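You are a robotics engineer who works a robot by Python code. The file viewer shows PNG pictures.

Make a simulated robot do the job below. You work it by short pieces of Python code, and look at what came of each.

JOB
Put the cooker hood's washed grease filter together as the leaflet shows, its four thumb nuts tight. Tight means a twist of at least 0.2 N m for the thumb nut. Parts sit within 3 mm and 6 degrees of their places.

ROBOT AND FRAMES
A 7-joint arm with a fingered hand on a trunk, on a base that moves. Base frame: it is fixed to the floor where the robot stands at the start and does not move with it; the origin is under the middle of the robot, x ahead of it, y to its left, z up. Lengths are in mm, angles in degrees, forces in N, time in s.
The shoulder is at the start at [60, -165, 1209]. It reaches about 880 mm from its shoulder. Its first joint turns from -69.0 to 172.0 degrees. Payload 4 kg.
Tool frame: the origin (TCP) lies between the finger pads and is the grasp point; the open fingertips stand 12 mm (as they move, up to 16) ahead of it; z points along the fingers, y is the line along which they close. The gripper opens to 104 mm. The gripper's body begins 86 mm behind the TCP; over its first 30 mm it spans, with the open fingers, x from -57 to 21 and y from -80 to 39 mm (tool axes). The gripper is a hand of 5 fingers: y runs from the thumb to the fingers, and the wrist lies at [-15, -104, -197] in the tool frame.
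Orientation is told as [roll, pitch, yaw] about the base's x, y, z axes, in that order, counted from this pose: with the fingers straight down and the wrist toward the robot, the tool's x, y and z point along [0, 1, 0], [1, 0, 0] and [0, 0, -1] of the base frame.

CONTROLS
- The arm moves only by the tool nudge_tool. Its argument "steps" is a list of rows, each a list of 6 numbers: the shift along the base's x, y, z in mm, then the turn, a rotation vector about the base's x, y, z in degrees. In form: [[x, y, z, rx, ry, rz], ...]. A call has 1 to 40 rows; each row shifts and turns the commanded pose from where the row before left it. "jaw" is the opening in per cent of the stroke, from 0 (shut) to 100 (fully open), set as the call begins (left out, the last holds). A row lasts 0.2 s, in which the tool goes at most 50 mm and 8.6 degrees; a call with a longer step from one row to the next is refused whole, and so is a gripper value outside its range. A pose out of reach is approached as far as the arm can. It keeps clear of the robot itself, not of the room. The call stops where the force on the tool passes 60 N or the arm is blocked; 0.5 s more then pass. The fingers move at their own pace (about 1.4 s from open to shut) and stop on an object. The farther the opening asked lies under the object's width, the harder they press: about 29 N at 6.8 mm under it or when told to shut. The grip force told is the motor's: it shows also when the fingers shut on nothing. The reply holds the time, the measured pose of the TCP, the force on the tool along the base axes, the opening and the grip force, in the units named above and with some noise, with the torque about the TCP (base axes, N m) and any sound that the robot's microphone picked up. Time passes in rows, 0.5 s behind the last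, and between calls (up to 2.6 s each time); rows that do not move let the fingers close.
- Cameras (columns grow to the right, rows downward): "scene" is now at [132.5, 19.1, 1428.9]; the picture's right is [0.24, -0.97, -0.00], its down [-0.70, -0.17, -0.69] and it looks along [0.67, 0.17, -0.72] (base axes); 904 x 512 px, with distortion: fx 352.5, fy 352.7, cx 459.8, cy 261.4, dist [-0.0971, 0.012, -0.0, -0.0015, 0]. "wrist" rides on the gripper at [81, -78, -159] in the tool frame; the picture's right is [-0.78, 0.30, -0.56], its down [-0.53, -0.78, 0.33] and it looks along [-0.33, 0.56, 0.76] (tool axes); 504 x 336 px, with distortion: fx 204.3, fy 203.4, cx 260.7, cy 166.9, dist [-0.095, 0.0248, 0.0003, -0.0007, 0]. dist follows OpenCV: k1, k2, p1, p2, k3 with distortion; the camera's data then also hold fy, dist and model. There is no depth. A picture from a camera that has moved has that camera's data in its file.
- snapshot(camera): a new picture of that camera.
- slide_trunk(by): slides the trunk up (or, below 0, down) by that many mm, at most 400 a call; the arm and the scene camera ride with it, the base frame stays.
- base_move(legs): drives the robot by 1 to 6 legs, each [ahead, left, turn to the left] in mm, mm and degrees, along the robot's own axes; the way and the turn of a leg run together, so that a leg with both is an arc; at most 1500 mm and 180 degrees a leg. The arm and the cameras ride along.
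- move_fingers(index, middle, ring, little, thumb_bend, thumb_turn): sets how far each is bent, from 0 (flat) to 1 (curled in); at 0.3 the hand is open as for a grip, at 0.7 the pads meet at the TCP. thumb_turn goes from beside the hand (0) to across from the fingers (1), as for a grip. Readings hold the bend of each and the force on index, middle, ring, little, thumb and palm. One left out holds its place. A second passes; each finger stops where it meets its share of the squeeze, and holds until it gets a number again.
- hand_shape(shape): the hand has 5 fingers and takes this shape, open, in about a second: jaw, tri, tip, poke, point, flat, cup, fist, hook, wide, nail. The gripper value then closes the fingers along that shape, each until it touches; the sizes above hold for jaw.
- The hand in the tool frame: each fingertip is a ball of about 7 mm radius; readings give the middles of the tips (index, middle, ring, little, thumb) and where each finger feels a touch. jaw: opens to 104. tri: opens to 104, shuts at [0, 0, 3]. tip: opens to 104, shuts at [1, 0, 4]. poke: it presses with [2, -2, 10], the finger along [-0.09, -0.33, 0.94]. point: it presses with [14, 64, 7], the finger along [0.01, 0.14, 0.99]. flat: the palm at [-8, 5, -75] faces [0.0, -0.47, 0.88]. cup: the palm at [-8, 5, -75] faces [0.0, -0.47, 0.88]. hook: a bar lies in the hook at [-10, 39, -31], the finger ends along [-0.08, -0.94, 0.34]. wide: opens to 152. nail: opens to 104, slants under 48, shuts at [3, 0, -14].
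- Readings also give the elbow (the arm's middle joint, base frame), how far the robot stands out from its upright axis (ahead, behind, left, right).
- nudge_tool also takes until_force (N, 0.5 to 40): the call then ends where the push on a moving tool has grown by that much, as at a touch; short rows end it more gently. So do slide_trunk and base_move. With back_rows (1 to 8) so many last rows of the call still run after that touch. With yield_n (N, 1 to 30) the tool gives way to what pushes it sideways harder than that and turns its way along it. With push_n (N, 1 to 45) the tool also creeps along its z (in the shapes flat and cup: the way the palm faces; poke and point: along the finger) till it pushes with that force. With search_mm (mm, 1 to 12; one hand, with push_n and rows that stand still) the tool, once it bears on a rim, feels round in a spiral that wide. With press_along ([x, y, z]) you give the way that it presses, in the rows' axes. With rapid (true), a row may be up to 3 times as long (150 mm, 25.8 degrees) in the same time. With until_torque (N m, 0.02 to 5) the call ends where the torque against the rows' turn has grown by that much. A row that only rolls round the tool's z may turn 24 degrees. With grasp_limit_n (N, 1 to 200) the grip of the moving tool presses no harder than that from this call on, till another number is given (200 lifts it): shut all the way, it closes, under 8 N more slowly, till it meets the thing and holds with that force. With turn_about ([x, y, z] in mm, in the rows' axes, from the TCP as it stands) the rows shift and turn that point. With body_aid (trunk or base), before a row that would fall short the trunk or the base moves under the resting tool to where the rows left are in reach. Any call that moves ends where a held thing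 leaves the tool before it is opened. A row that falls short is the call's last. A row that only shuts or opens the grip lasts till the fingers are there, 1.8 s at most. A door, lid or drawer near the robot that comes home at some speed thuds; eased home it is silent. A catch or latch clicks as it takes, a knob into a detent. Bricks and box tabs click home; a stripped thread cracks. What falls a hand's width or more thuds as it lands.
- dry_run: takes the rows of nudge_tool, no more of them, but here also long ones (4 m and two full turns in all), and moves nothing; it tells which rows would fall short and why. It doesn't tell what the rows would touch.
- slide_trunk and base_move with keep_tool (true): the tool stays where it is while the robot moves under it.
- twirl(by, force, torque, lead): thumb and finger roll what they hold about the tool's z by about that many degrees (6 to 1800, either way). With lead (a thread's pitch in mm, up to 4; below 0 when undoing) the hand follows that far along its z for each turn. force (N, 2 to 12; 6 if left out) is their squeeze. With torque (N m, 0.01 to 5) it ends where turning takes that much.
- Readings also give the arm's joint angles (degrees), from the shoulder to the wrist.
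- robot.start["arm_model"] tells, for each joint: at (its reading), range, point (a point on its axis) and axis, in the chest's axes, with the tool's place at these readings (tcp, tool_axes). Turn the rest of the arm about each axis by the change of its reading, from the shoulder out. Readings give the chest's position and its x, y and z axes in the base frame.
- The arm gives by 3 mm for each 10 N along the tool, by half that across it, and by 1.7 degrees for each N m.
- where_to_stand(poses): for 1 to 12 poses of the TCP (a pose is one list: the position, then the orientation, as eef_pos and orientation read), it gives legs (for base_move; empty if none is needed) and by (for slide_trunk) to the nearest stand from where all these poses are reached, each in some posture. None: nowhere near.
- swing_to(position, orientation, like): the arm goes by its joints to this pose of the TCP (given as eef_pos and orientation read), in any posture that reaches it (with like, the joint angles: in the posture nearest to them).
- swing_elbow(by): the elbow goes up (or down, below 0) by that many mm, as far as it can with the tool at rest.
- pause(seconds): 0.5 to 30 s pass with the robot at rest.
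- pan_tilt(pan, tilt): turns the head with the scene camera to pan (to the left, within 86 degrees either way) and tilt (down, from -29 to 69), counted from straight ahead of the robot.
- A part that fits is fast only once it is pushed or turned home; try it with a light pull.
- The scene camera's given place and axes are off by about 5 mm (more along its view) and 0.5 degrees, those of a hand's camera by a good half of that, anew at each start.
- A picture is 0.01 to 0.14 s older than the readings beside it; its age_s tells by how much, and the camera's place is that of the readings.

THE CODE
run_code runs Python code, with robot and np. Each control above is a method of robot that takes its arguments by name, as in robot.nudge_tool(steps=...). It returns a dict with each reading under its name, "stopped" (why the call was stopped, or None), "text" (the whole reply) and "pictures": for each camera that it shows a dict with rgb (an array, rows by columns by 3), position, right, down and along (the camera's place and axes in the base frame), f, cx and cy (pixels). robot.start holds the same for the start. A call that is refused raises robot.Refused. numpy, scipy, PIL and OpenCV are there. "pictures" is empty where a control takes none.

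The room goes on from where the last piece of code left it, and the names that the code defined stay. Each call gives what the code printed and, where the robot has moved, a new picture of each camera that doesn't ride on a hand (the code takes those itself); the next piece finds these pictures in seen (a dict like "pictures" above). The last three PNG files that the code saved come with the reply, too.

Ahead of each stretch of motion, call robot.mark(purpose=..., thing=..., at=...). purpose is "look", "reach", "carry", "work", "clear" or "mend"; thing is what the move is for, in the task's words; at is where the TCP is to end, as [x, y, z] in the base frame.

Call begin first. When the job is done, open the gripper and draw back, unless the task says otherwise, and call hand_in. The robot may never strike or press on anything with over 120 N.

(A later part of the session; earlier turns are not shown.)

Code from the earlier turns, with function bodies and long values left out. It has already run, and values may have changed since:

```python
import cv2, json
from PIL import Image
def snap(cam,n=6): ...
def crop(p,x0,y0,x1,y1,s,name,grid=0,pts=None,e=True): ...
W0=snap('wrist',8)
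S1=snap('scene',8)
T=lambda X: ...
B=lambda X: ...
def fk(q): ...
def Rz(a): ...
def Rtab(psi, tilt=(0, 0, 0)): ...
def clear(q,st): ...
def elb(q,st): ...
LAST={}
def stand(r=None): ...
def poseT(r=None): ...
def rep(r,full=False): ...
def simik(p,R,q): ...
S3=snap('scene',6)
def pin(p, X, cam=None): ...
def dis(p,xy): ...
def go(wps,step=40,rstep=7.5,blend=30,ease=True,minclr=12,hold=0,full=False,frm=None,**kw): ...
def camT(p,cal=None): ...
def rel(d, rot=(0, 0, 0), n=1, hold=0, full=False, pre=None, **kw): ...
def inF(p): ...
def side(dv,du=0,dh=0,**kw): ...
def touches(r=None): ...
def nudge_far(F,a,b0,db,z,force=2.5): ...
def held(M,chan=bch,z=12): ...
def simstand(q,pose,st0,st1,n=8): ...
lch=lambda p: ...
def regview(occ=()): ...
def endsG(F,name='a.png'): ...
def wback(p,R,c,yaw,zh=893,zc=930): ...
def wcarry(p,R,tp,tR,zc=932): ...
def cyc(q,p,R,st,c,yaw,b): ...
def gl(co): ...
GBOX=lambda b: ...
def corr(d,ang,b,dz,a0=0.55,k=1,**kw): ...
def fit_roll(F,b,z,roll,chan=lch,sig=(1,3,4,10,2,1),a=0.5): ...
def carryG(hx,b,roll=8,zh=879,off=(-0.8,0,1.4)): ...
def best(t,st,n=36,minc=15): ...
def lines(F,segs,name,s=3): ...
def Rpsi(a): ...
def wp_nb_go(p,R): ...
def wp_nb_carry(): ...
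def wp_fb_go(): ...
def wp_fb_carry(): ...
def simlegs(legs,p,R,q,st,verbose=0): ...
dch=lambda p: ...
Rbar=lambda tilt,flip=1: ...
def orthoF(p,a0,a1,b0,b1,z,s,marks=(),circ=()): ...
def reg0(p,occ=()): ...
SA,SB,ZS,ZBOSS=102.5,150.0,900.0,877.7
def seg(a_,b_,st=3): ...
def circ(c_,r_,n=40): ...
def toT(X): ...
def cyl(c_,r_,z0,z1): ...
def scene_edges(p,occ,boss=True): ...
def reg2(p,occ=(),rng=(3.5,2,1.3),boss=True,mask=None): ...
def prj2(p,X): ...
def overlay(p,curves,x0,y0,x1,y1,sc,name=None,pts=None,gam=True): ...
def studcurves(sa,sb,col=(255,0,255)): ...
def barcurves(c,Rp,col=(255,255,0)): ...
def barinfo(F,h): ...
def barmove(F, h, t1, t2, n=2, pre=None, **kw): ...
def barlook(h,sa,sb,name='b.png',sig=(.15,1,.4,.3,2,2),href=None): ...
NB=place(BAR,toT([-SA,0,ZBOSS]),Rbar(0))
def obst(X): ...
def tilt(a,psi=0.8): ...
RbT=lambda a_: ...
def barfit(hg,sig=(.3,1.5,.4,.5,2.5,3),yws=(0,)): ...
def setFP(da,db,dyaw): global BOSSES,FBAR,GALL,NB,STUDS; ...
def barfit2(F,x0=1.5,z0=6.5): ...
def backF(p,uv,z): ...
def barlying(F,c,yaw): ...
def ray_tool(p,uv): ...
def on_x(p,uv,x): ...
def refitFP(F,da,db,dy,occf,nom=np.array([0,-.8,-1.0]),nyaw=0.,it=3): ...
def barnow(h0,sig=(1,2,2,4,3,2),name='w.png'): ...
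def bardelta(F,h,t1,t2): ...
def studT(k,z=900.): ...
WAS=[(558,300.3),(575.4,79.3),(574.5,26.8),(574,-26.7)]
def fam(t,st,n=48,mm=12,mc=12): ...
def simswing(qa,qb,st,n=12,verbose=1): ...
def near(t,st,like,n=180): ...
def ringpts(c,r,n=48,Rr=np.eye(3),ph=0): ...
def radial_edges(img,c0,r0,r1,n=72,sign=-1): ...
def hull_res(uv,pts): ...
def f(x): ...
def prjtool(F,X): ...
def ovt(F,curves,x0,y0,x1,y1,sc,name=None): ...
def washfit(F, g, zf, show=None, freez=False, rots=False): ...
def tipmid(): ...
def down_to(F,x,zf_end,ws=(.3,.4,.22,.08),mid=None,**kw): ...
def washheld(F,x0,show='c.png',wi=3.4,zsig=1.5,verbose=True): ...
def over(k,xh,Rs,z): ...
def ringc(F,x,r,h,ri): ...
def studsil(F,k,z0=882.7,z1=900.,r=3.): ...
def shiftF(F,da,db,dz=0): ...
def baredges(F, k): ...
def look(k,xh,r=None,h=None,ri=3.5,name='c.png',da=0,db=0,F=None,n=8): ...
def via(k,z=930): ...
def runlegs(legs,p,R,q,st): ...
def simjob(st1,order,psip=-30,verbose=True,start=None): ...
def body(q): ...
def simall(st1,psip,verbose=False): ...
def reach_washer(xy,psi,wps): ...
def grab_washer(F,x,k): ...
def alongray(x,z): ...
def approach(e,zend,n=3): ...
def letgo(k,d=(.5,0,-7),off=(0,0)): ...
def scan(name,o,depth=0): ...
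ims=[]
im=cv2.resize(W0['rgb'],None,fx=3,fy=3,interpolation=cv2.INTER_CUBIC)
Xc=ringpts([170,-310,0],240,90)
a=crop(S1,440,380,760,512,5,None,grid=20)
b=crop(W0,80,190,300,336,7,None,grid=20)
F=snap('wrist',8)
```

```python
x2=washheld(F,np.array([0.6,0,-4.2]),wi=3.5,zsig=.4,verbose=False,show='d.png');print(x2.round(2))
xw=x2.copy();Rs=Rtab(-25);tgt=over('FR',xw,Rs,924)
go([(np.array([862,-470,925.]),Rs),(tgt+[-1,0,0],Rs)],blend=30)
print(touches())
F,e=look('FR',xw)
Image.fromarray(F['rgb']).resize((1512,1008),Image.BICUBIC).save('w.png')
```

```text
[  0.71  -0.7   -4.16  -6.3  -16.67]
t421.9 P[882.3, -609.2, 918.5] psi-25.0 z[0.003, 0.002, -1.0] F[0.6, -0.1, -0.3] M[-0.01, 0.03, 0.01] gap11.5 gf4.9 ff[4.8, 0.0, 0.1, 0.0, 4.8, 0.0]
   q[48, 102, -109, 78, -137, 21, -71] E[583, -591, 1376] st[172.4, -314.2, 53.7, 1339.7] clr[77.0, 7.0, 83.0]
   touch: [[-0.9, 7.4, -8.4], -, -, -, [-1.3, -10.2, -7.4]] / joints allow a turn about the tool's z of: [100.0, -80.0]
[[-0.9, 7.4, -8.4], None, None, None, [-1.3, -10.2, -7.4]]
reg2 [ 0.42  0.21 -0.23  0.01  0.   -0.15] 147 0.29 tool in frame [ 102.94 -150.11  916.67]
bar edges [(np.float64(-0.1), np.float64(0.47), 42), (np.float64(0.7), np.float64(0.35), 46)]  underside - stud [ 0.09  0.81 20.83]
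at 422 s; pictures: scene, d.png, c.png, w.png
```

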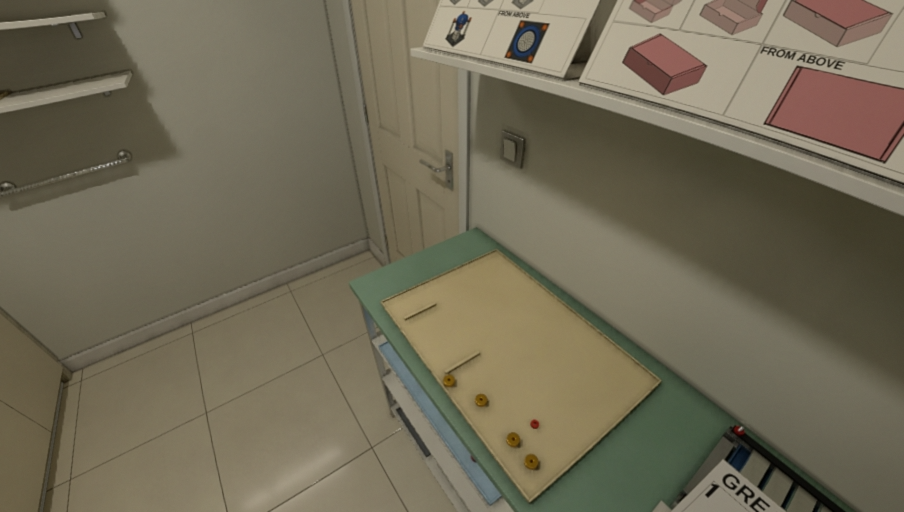

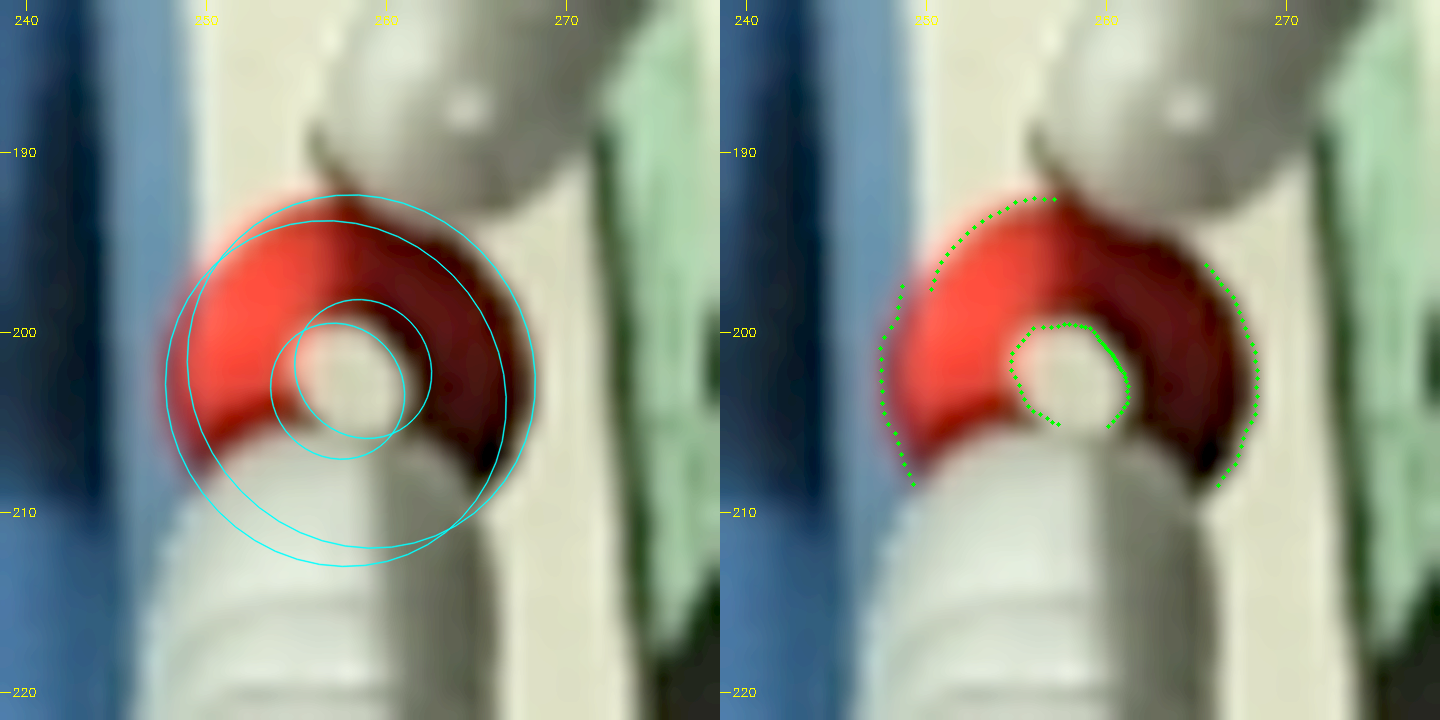

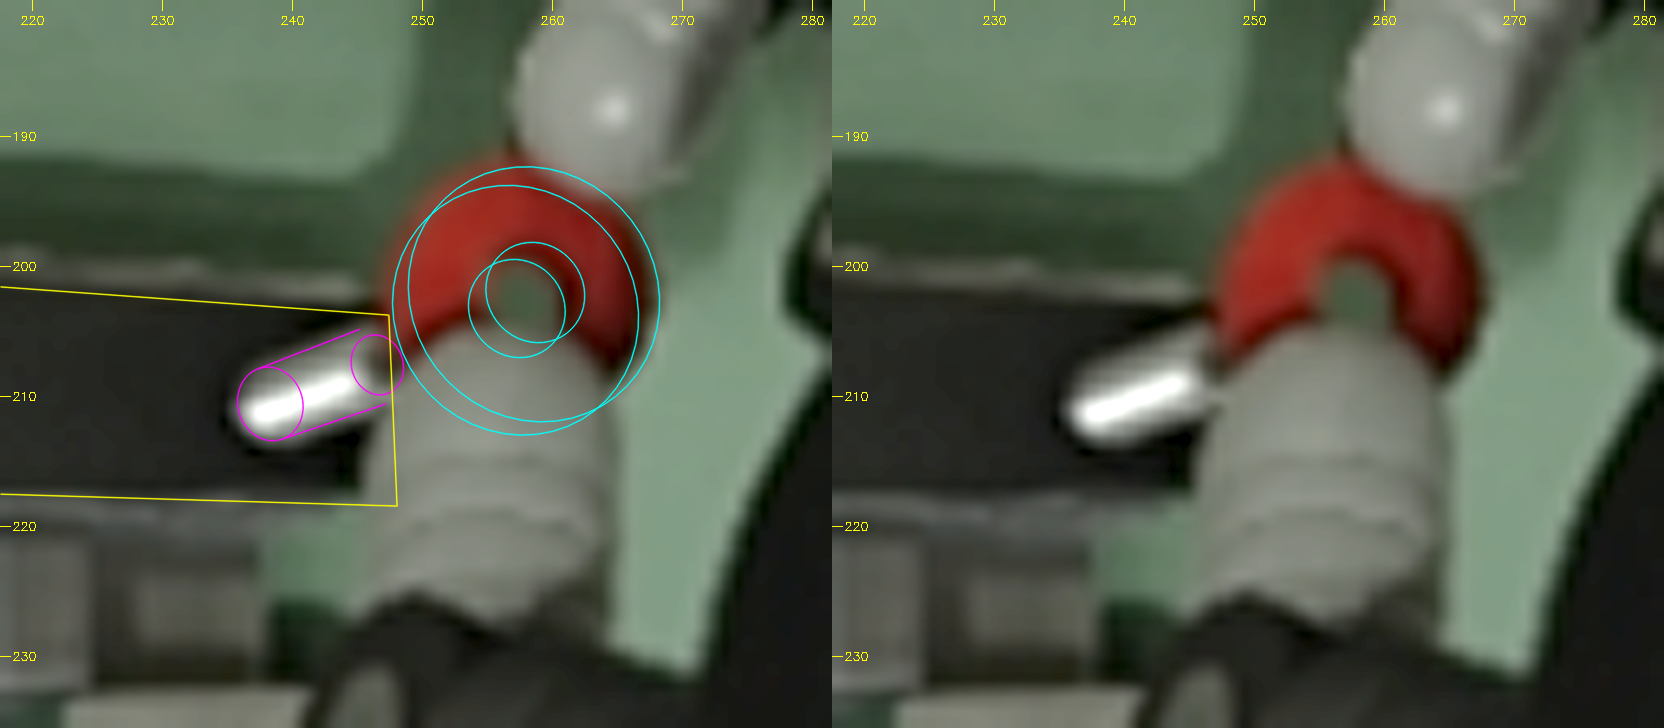

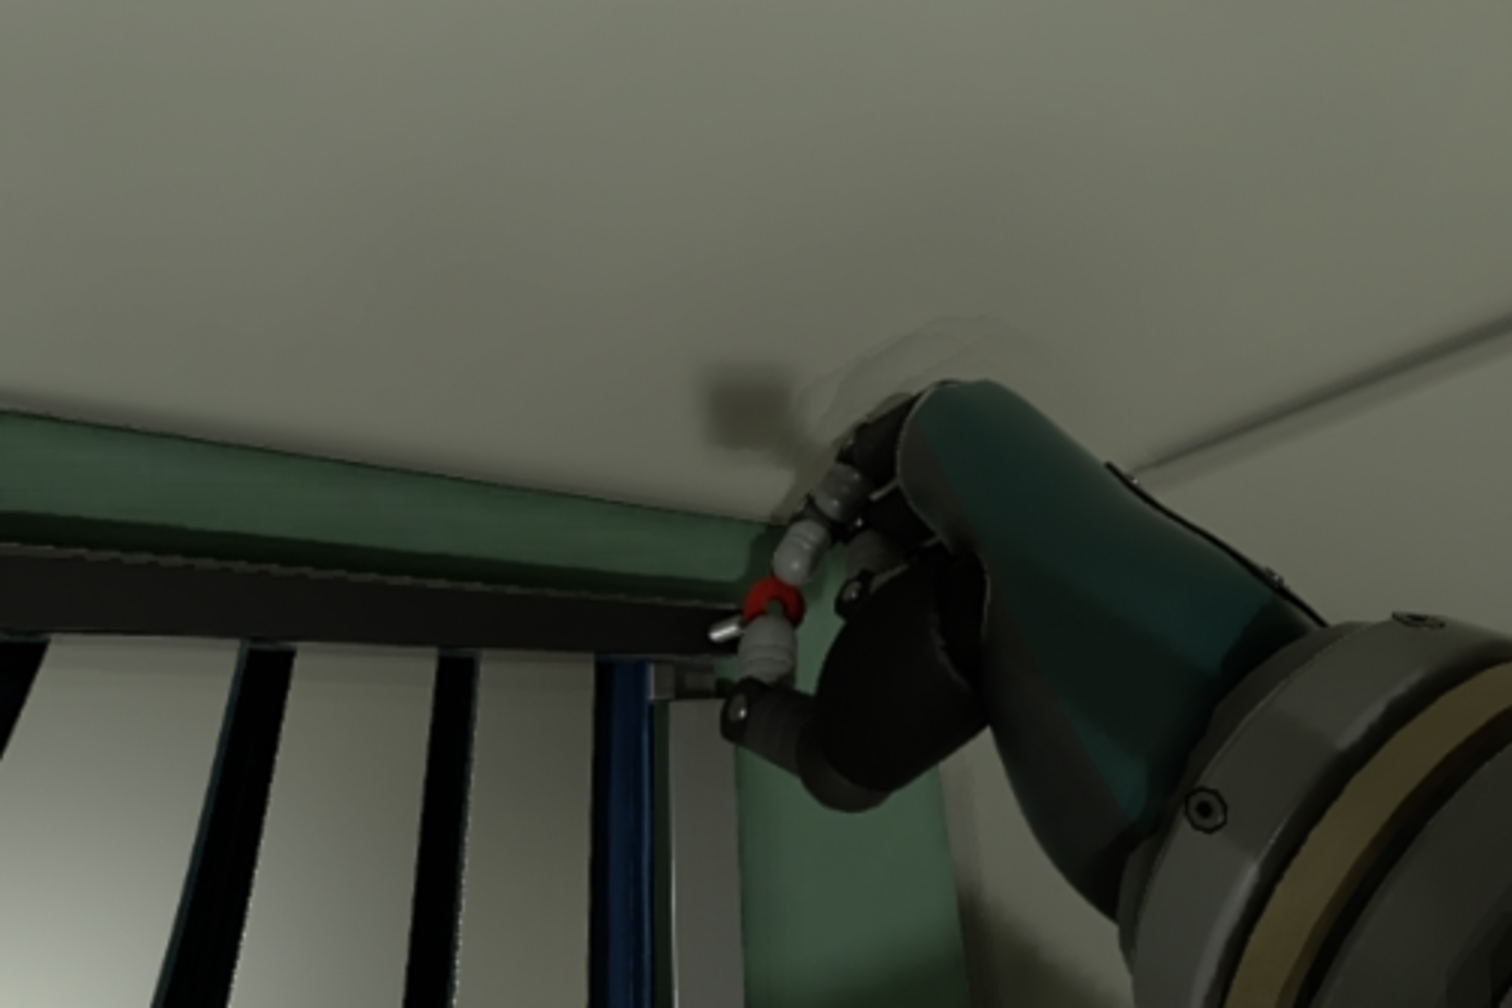

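```python
xw=np.array([1.4,-.5,-3.9,-6,-18]);t,R=F['tool'];e=inF(t+R@xw[:3])-[SA,-SB,900];print(e)
approach(e,3.5);print(touches())
F,e=look('FR',xw)
```

```text
[ 0.56195528  1.35439678 20.57264332]
t422.9 P[882.4, -610.3, 902.7] psi-25.0 z[0.003, 0.002, -1.0] F[-0.1, -0.5, 0.9] M[-0.02, 0.0, 0.03] gap11.5 gf4.9 ff[4.8, 0.0, 0.0, 0.0, 4.8, 0.0]
   q[48, 100, -112, 76, -140, 19, -66] E[588, -589, 1363] st[172.5, -314.3, 53.7, 1339.7] clr[70.0, 7.0, 81.0]
   touch: [[-1.0, 6.7, -7.4], -, -, -, [-0.8, -10.0, -6.6]] / joints allow a turn about the tool's z of: [100.0, -40.0]
[[-1.0, 6.7, -7.4], None, None, None, [-0.8, -10.0, -6.6]]
reg2 [-0.    0.21 -1.07  0.   -0.   -0.09] 65 0.37 tool in frame [ 102.89 -151.84  901.32]
bar edges [(np.float64(0.0), np.float64(0.47), 39), (np.float64(1.0), np.float64(0.28), 46)]  underside - stud [ 0.52 -0.38  5.22]
at 423 s; pictures: scene, c.png
```

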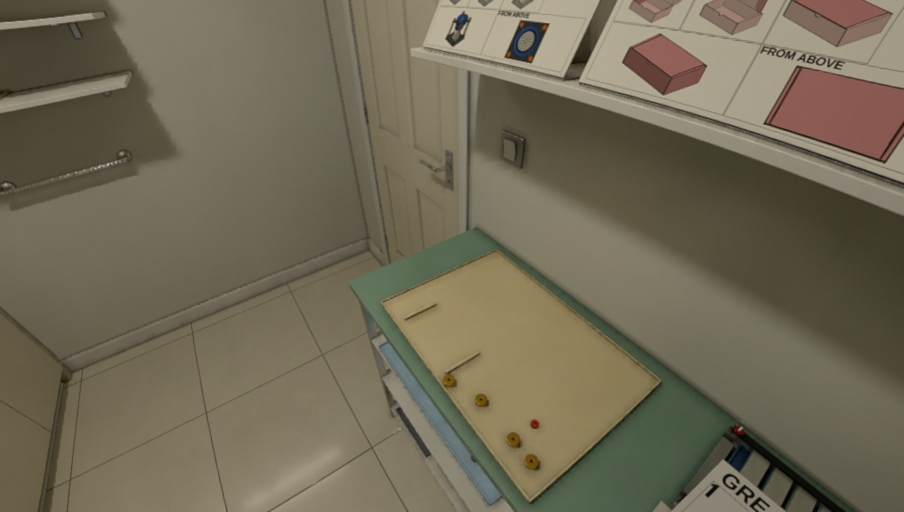

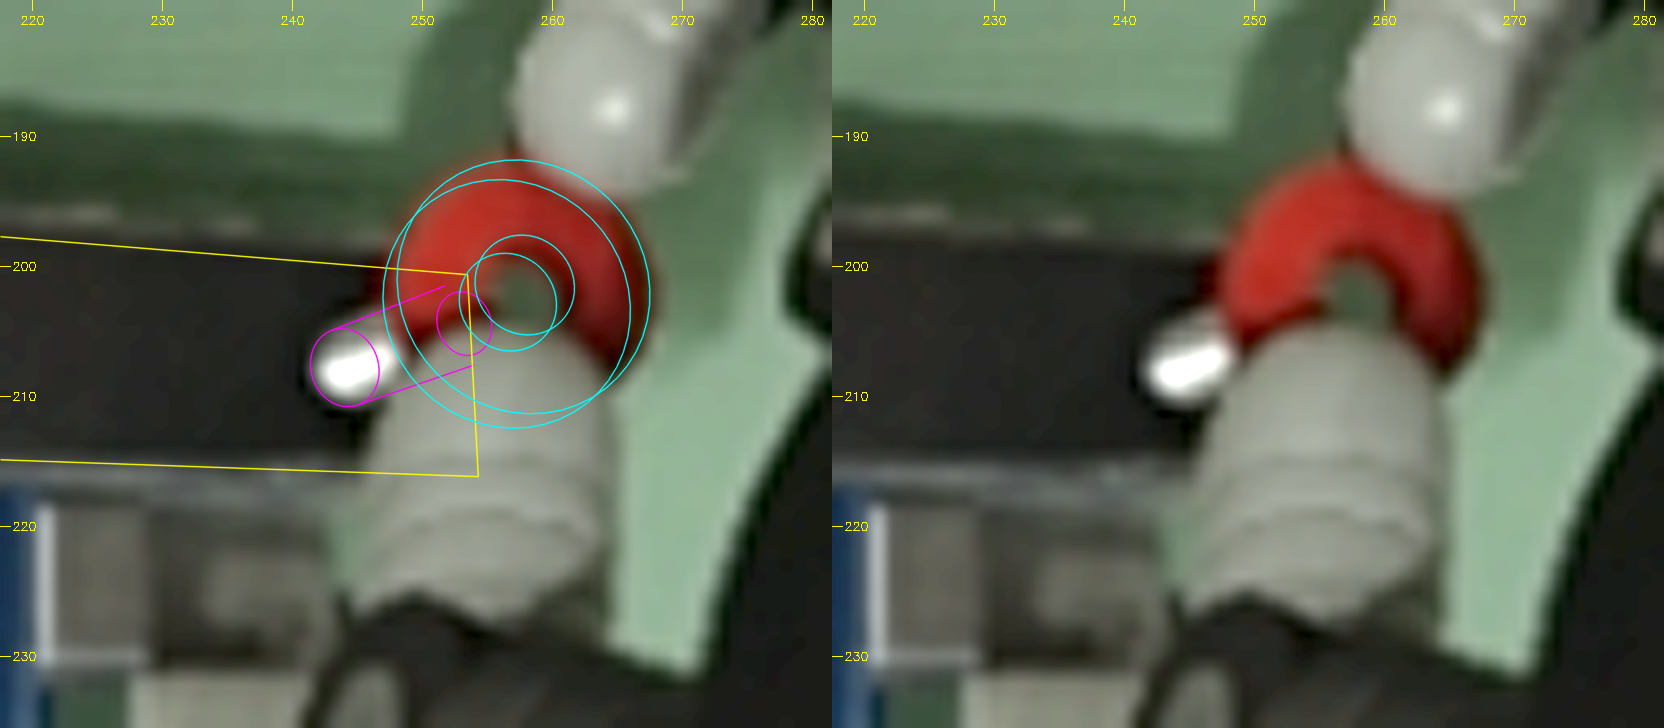

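```python
r=rel([-.5,.2,-10],n=4,hold=1,until_force=2.2);print(touches())
F,e=look('FR',xw)
```

```text
t424.1 P[883.8, -610.6, 892.8] psi-25.0 z[0.003, 0.002, -1.0] F[0.2, 1.2, 0.5] M[0.02, 0.02, 0.0] gap11.5 gf5.1 ff[5.0, 0.1, 0.1, 0.0, 5.0, 0.0]
   q[48, 98, -114, 74, -142, 18, -63] E[590, -583, 1355] st[172.4, -314.1, 53.7, 1339.7] clr[66.0, 7.0, 81.0]
   touch: [[0.3, 7.8, -8.8], -, -, -, [-0.6, -9.5, -6.4]] / joints allow a turn about the tool's z of: [90.0, -30.0]
[[0.3, 7.8, -8.8], None, None, None, [-0.6, -9.5, -6.4]]
reg2 [-0.01 -0.7  -1.17  0.01 -0.   -0.14] 63 0.32 tool in frame [ 101.66 -152.4   891.3 ]
bar edges [(np.float64(-1.2), np.float64(0.43), 37), (np.float64(-0.3), np.float64(0.35), 43)]  underside - stud [-0.71 -0.93 -4.8 ]
at 424 s; pictures: scene, c.png
```

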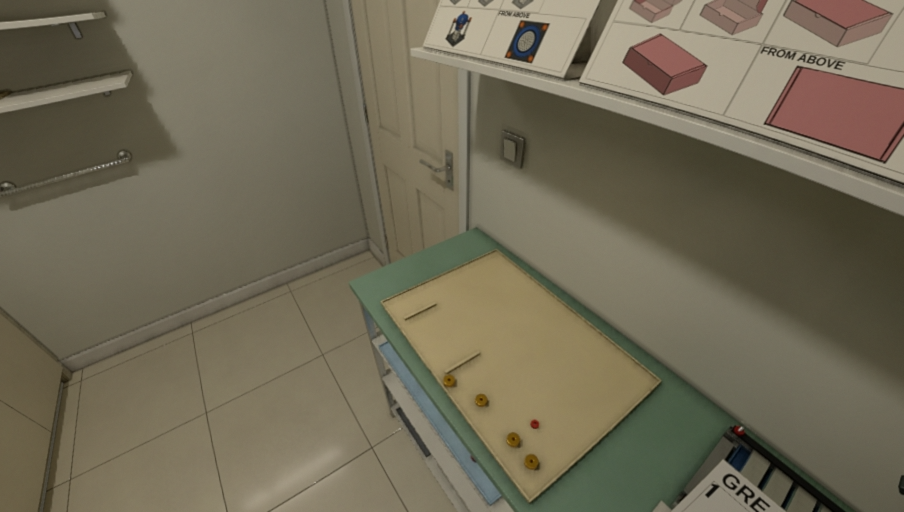

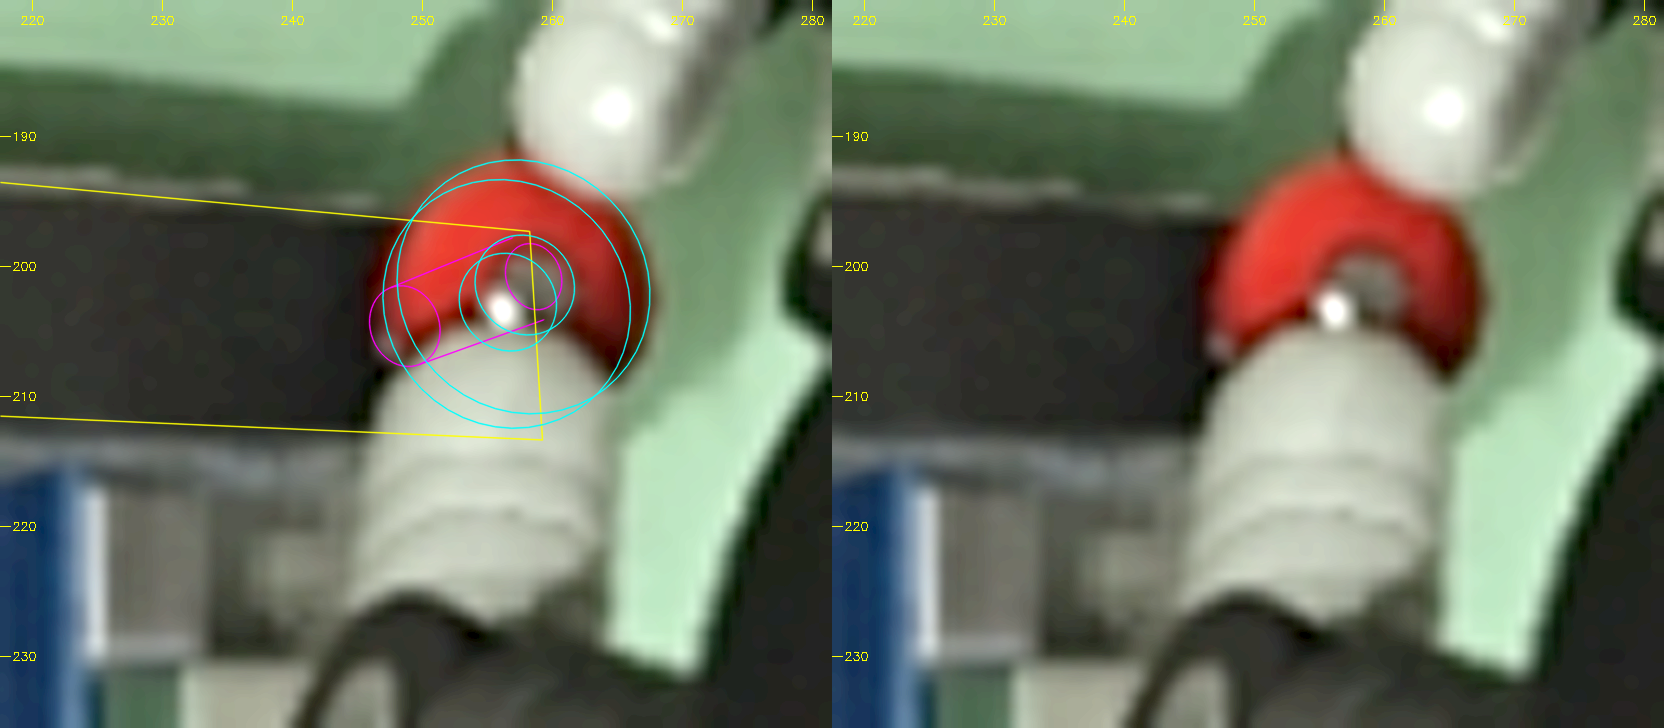

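```python
F,e=letgo('FR',d=(0,.3,-7),off=(-8,8))
p,R=poseT();q=np.array(LAST['joint angles']);st=stand()
Wp=np.r_[WAS[3],850.]
p2,R2,q2,o=runlegs([[(np.array([830,-480,935.]),Rtab(-25)),(np.array([790,-200,935.]),Rtab(-20)),(Wp+[10,-14,50],Rtab(-10)),(Wp,Rtab(-10))],[(Wp+[0,0,50],Rtab(-10))]+via('NR')+[(studT('NR',918),Rtab(-148)),(studT('NR',885),Rtab(-148))]],p,R,q,st);print(o)
```

```text
t425.1 P[882.9, -611.3, 885.3] psi-25.0 z[0.003, 0.002, -1.0] F[0.6, -0.4, -0.3] M[-0.04, 0.0, -0.05] gap11.5 gf5.3 ff[5.1, 0.1, 0.0, 0.0, 4.8, 0.1]
   q[49, 97, -115, 73, -144, 18, -60] E[594, -582, 1352] st[172.5, -314.2, 53.7, 1339.7] clr[64.0, 6.0, 80.0]
   touch: [[-0.1, 5.8, -8.7], -, -, -, [0.6, -10.4, -7.1]] / joints allow a turn about the tool's z of: [90.0, -10.0]
t426.6 P[881.7, -611.0, 886.5] psi-25.1 z[0.003, 0.002, -1.0] F[0.1, -0.0, -0.5] M[-0.01, -0.02, -0.01] gap21.8 gf0.1 ff[0.0, 0.0, 0.0, 0.0, 0.0, 0.0]
   q[49, 97, -115, 73, -144, 18, -61] E[594, -582, 1352] st[172.4, -314.2, 53.7, 1339.7] clr[64.0, 7.0, 80.0]
   joints allow a turn about the tool's z of: [90.0, -10.0]
t427.8 P[875.3, -602.3, 924.3] psi-25.1 z[0.003, 0.002, -1.0] F[0.3, 0.3, 0.7] M[0.0, 0.01, 0.01] gap21.7 gf0.1 ff[0.0, 0.1, 0.0, 0.0, 0.0, 0.1]
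   q[47, 104, -107, 81, -138, 22, -70] E[575, -596, 1378] st[172.2, -314.3, 53.7, 1339.7] clr[76.0, 13.0, 85.0]
   joints allow a turn about the tool's z of: [110.0, -90.0]
reg2 [-0.   -0.2  -0.6   0.   -0.   -0.13] 86 0.32 tool in frame [  95.63 -144.21  922.02]
bar edges [(np.float64(-0.8), np.float64(0.38), 42), (np.float64(0.1), np.float64(0.28), 46)]  underside - stud [-6.74  7.25 25.93]
[([54, 34, -95, 97, -150, 97, -43], [1.0, 20.0, 76.0, 14.0], True, 7, 26), ([16, 98, -85, 83, -66, 63, -7], [8.0, 41.0, 59.0, 2.0], True, 6, 63)]
at 428 s; pictures: scene, c.png
```

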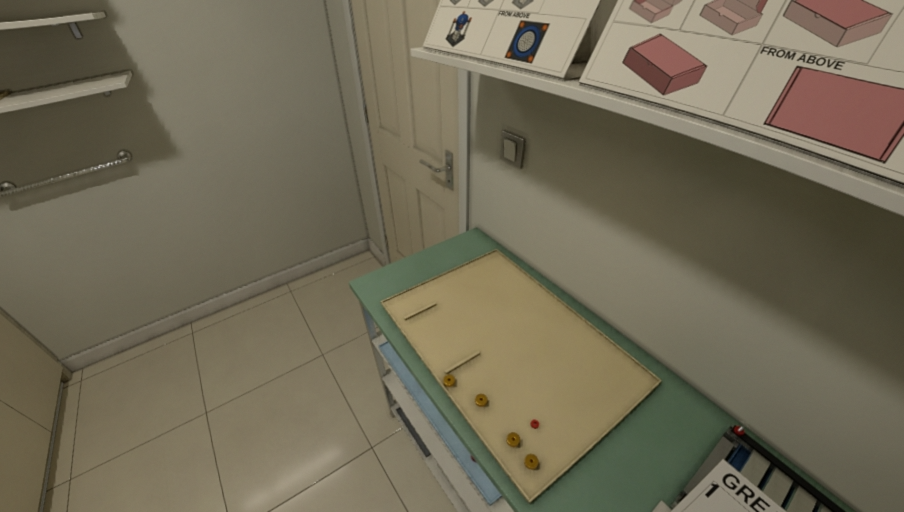

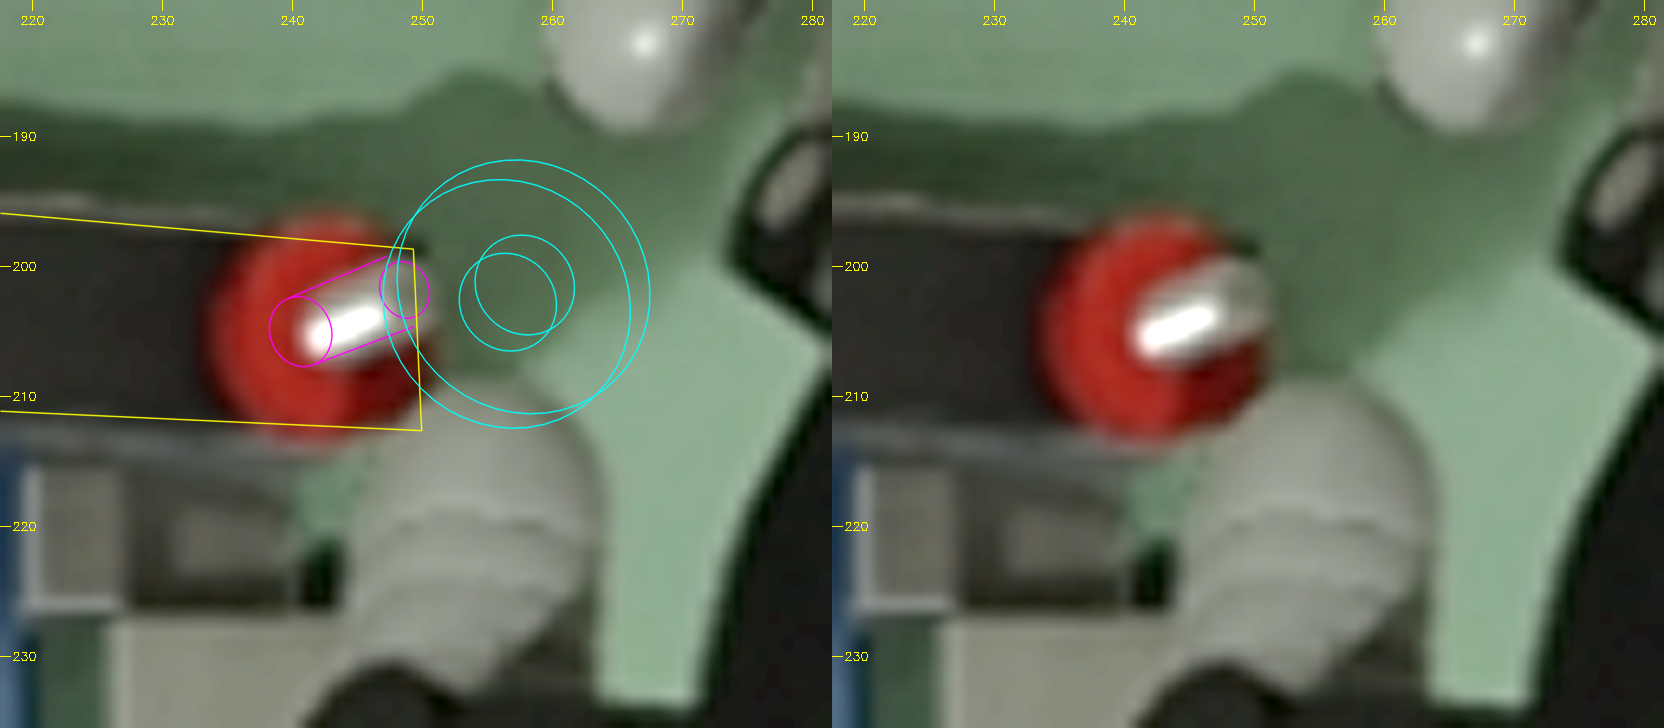

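```python
def simelbow(q,pose,st,dz):
    q=np.array(q,float);z0=elb(q,st)[2];u,v,h,z=st;pl=Rz(-h)@(pose[0]-[u,v,z]);Rl=Rz(-h)@pose[1]
    for it in range(400):
        x,Rr,P,A=fk(q);J=np.r_[np.cross(A,x-P).T,200*A.T];n=np.linalg.svd(J)[2][-1]
        g=(elb(q+n*.5,st)[2]-elb(q,st)[2]);n=n*np.sign(g)*np.sign(dz)
        if abs(g)<.003: break
        q,_=simik(pl,Rl,q+n*.5)
        if (elb(q,st)[2]-z0)*np.sign(dz)>=abs(dz): break
    return q
pv=np.array([760,-150,935.]);Rv=Rtab(-18)
p1,R1,q1,o=runlegs([[(np.array([830,-480,935.]),Rtab(-25)),(pv,Rv)]],p,R,q,st);print(o,elb(q1,st))
for dz in (0,20,35,50):
    q2=simelbow(q1,(pv,Rv),st,dz) if dz else q1;print(dz,q2.round(),elb(q2,st).round(),np.round(clear(q2,st)))
    print(runlegs([[(Wp+[10,-14,50],Rtab(-10)),(Wp,Rtab(-10))],[(Wp+[0,0,50],Rtab(-10))]+via('NR')+[(studT('NR',918),Rtab(-148)),(studT('NR',885),Rtab(-148))]],pv,Rv,q2,st)[3])
```

```text
[([61, 65, -91, 103, -142, 85, -58], [17.0, 20.0, 76.0, 19.0], True, 7, 26)] [ 665.10065198 -425.34630772 1261.31489423]
0 [  61.   65.  -91.  103. -142.   85.  -58.] [ 665. -425. 1261.] [ 38. 123. 113.]
[([54, 34, -95, 97, -150, 97, -43], [1.0, 135.0, 117.0, 14.0], True, 5, 86), ([16, 98, -85, 83, -66, 63, -7], [8.0, 41.0, 60.0, 2.0], True, 6, 63)]
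20 [  71.   64. -103.  103. -139.   82.  -55.] [ 671. -415. 1282.] [ 48. 123.  92.]
[([61, 33, -105, 97, -144, 93, -38], [30.0, 135.0, 95.0, 19.0], True, 5, 83), ([34, 98, -100, 83, -69, 65, -6], [14.0, 41.0, 71.0, 8.0], True, 5, 65)]
35 [  78.   63. -111.  103. -137.   80.  -52.] [ 674. -407. 1296.] [ 55. 123.  77.]
[([66, 32, -112, 97, -140, 91, -34], [52.0, 135.0, 79.0, 22.0], True, 5, 81), ([46, 98, -109, 83, -71, 67, -5], [14.0, 41.0, 76.0, 11.0], True, 5, 67)]
50 [  84.   62. -120.  103. -135.   78.  -50.] [ 677. -397. 1312.] [ 60. 123.  61.]
[([71, 30, -118, 97, -137, 88, -31], [61.0, 135.0, 63.0, 25.0], True, 5, 79), ([57, 99, -118, 83, -73, 68, -5], [14.0, 41.0, 77.0, 15.0], True, 5, 68)]
at 428 s; pictures: none, as the robot has not moved
```

```python
robot.mark(purpose='reach',thing='red washer',at=B(Wp).tolist())
go([(np.array([840,-480,935.]),Rtab(-25)),(np.array([825,-270,935.]),Rtab(-22)),(pv,Rv)],jaw=27,blend=40)
rep(robot.swing_elbow(by=40))
F,x=reach_washer(np.array(WAS[3])+[0,1.5],-10,[])
```

```text
t431.7 P[759.2, -151.3, 933.8] psi-17.9 z[-0.004, -0.002, -1.0] F[-0.1, 0.6, 0.0] M[0.01, -0.03, 0.0] gap27.6 gf0.0 ff[0.0, 0.1, 0.0, 0.1, 0.0, 0.0]
   q[65, 66, -95, 103, -142, 84, -57] E[665, -423, 1270] st[172.4, -309.8, 53.7, 1341.4] clr[44.0, 122.0, 102.0]
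   joints allow a turn about the tool's z of: [260.0, -80.0]
t432.8 P[759.6, -150.9, 933.5] psi-17.9 z[-0.002, -0.001, -1.0] F[-0.1, -0.7, -0.5] M[-0.0, -0.01, -0.01] gap27.6 gf0.2 ff[0.1, 0.0, 0.1, 0.0, 0.1, 0.1]
   q[81, 63, -117, 103, -137, 78, -50] E[669, -398, 1309] st[172.5, -310.0, 53.7, 1343.2] clr[58.0, 122.0, 64.0]
t434.7 P[573.6, -26.4, 870.9] psi-10.1 z[-0.0, -0.002, -1.0] F[-0.4, 0.2, -0.4] M[-0.01, -0.01, -0.03] gap27.6 gf0.1 ff[0.0, 0.0, 0.0, 0.1, 0.0, 0.0]
   q[71, 33, -115, 101, -138, 91, -32] E[636, -237, 1237] st[170.9, -308.9, 53.7, 1343.1] clr[78.0, 243.0, 144.0]
   joints allow a turn about the tool's z of: [250.0, -50.0]
washer in tool [ 2.41 -0.42 15.72  0.    0.  ] res 0.12
[  1.8   -0.3  -15.35] [574.12443342 -23.75434042 856.29916593]
at 435 s; pictures: scene, c.png, w.png
```

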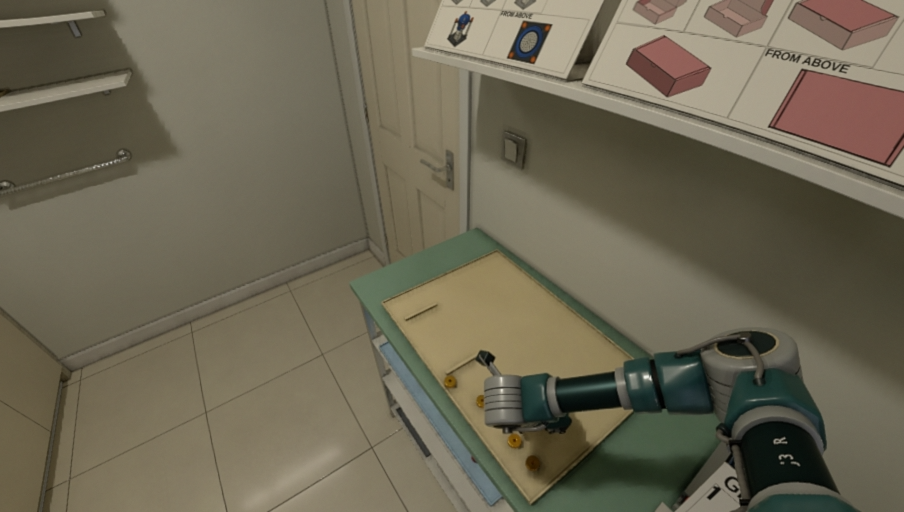

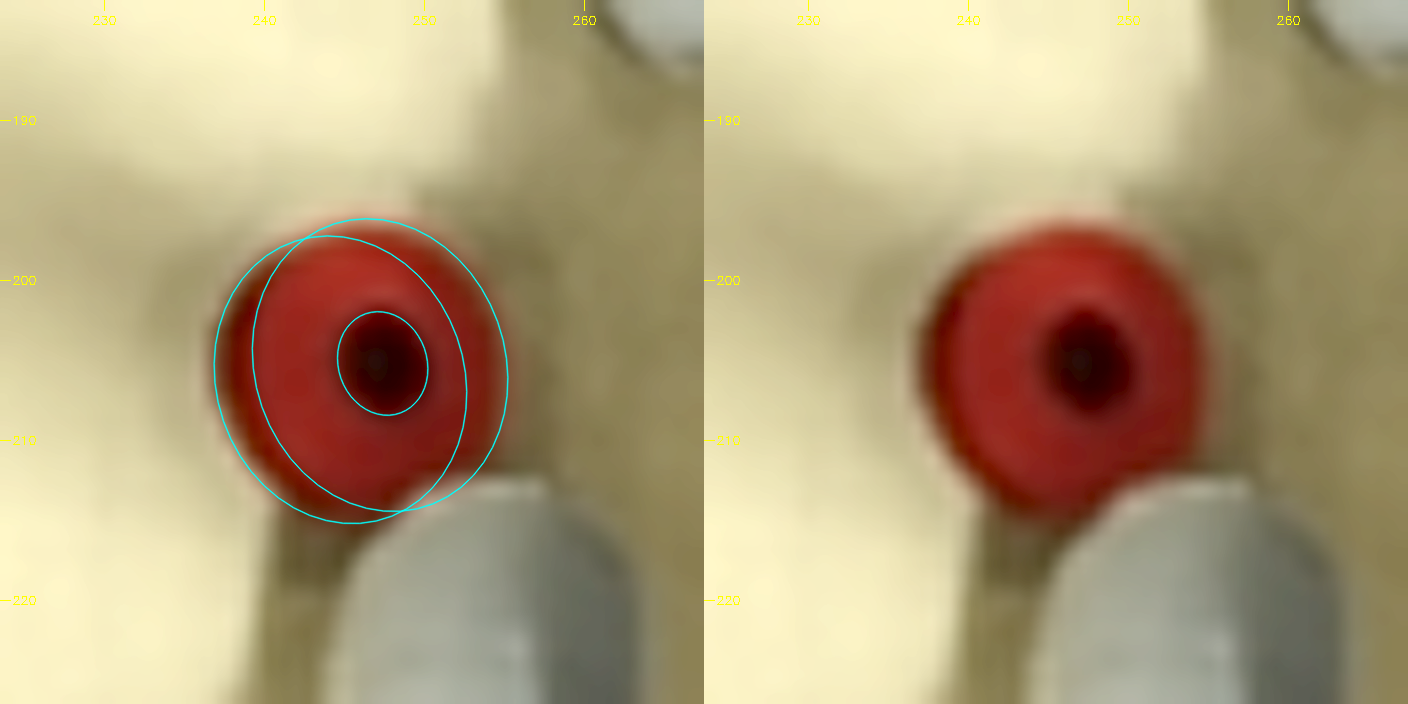

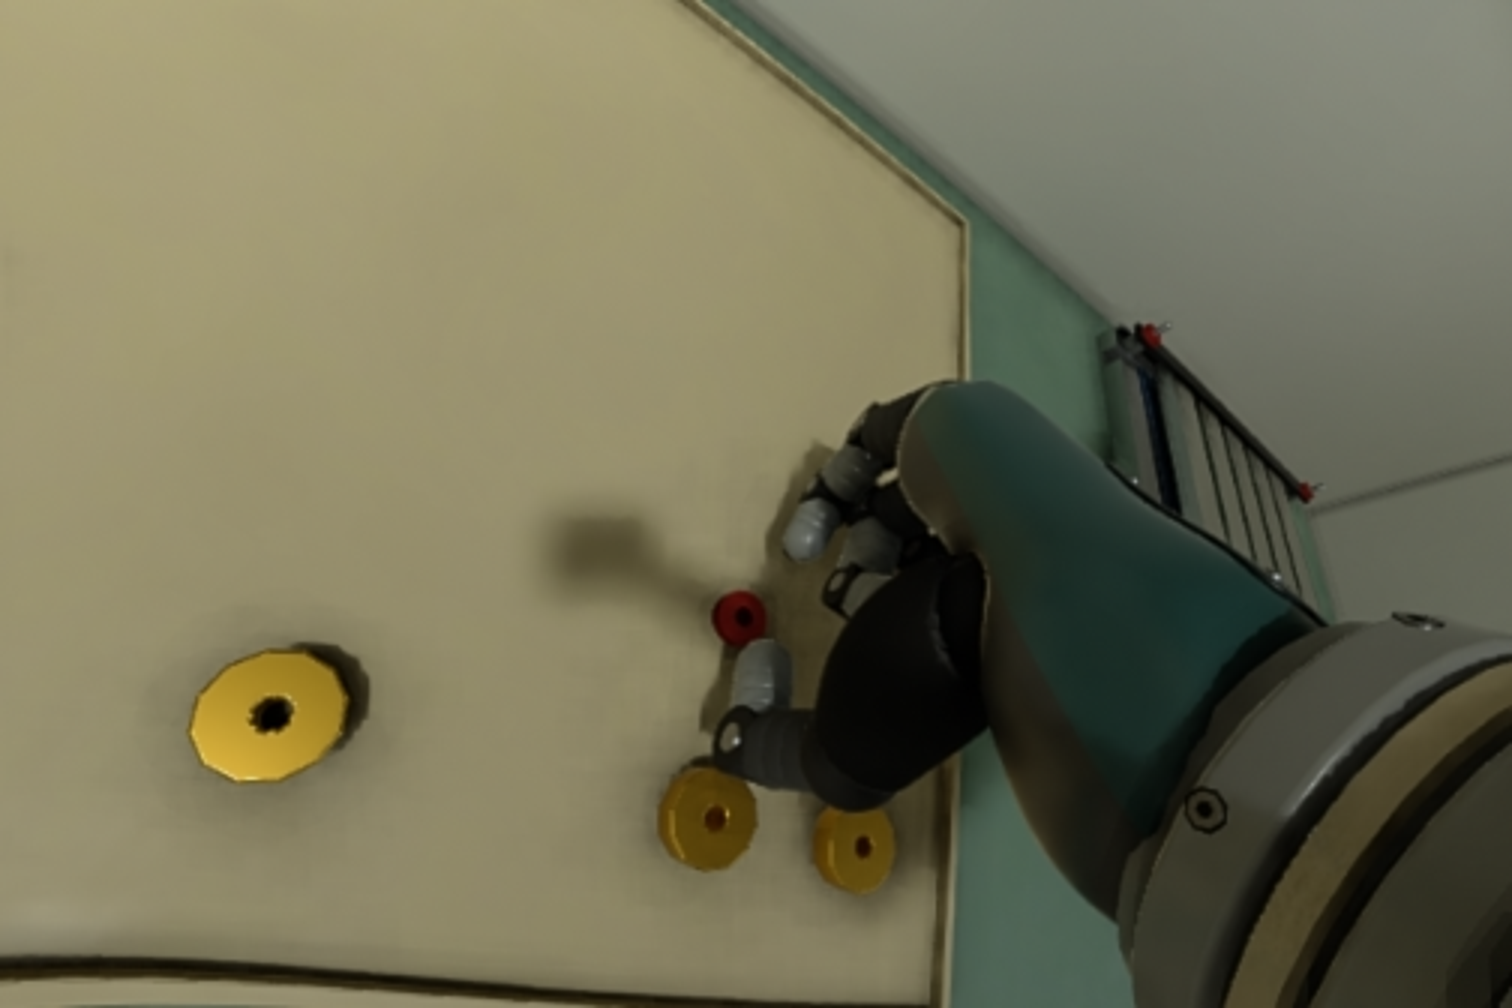

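```python
VN2=F
F,xw=grab_washer(F,x,'NR')
p,R=poseT();q=np.array(LAST['joint angles']);st=stand()
for psi in (-140,-148,-156):
    Rs=Rtab(psi)
    print(psi,runlegs([[(p+[10,-6,36],R),(np.array([745,-150,930.]),Rtab(-85)),(np.array([765,-300,930.]),Rtab(-115)),(np.array([735,-540,930.]),Rtab(psi+8)),(over('NR',xw,Rs,923),Rs)],[(over('NR',xw,Rs,894),Rs)],[(over('NR',xw,Rs,888),Rs)]],p,R,q,st)[3])
```

```text
t435.8 P[574.2, -27.2, 852.5] psi-10.1 z[-0.002, -0.001, -1.0] F[0.2, 1.2, 0.7] M[-0.0, 0.06, -0.01] gap27.6 gf0.1 ff[0.0, 0.0, 0.0, 0.1, 0.7, 0.0]
   q[69, 32, -116, 98, -139, 89, -32] E[631, -236, 1229] st[170.9, -308.9, 53.7, 1343.1] clr[69.0, 248.0, 155.0]
   touch: [-, -, -, -, [-5.5, -49.3, -16.0]] / joints allow a turn about the tool's z of: [250.0, -50.0]
washer in tool [ 1.64 -1.47 -3.95  0.    0.  ] res 0.1
t437.2 P[575.0, -26.6, 847.4] psi-10.1 z[0.0, 0.0, -1.0] F[-0.0, -0.1, 4.1] M[0.01, -0.05, 0.0] gap28.7 gf0.1 ff[3.3, 0.0, 0.0, 0.1, 0.0, 0.0]
   q[68, 32, -116, 97, -139, 88, -32] E[631, -235, 1223] st[170.5, -309.1, 53.7, 1343.1] clr[67.0, 250.0, 158.0]
   mean force: [0.56, -0.05, 2.41] / touch: [[6.8, 17.1, -7.3], -, -, -, -] / joints allow a turn about the tool's z of: [250.0, -50.0]
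t438.5 P[572.7, -27.1, 847.9] psi-10.0 z[-0.002, -0.001, -1.0] F[-0.8, 0.5, 3.6] M[0.04, 0.01, -0.02] gap13.6 gf5.2 ff[6.7, 0.1, 0.0, 0.0, 4.8, 0.0]
   q[68, 32, -116, 97, -139, 88, -32] E[631, -235, 1223] st[170.4, -308.9, 53.7, 1343.1] clr[67.0, 250.0, 158.0]
   mean force: [0.5, 0.01, 3.49] / touch: [[3.2, 9.7, -8.7], -, -, -, [-1.4, -10.5, -8.9]] / joints allow a turn about the tool's z of: [250.0, -50.0]
t439.9 P[573.6, -26.5, 866.2] psi-10.1 z[-0.002, -0.001, -1.0] F[0.1, -0.0, 0.4] M[0.02, 0.02, 0.0] gap11.5 gf5.2 ff[4.9, 0.0, 0.1, 0.1, 4.6, 0.1]
   q[70, 33, -115, 100, -138, 90, -32] E[634, -235, 1235] st[170.8, -309.0, 53.7, 1343.1] clr[76.0, 245.0, 147.0]
   touch: [[0.7, 7.7, -9.6], -, -, -, [-0.2, -8.5, -8.6]] / joints allow a turn about the tool's z of: [250.0, -50.0]
   tips[[4.1, 13.2, -12.8], [-9.0, -3.3, -56.5], [-24.6, -6.5, -63.8], [-36.8, -6.0, -68.9], [3.2, -14.8, -15.3]] bend[0.74, 1.0, 1.0, 1.0, 0.5, 1.0]
[ 0.12 -1.1  -6.15  5.34 -1.7 ]
-140 [([53, 104, -111, 89, -81, 71, -7], [21.0, 41.0, 75.0, 14.0], True, 5, 71), ([53, 99, -115, 85, -79, 67, -7], [12.0, 102.0, 83.0, 32.0], True, 5, 67), ([52, 98, -116, 84, -78, 66, -7], [10.0, 102.0, 82.0, 31.0], True, 1, 66)]
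-148 [([53, 103, -111, 86, -75, 72, -5], [21.0, 40.0, 75.0, 14.0], True, 5, 72), ([52, 98, -115, 82, -72, 67, -6], [14.0, 89.0, 82.0, 32.0], True, 5, 67), ([52, 97, -116, 81, -71, 66, -6], [13.0, 89.0, 81.0, 31.0], True, 1, 66)]
-156 [([52, 102, -111, 82, -68, 72, -3], [15.0, 40.0, 75.0, 14.0], True, 5, 72), ([51, 98, -115, 79, -65, 68, -5], [8.0, 75.0, 81.0, 32.0], True, 5, 68), ([51, 97, -116, 78, -64, 67, -5], [7.0, 75.0, 81.0, 31.0], True, 1, 67)]
at 440 s; pictures: scene, c.png
```

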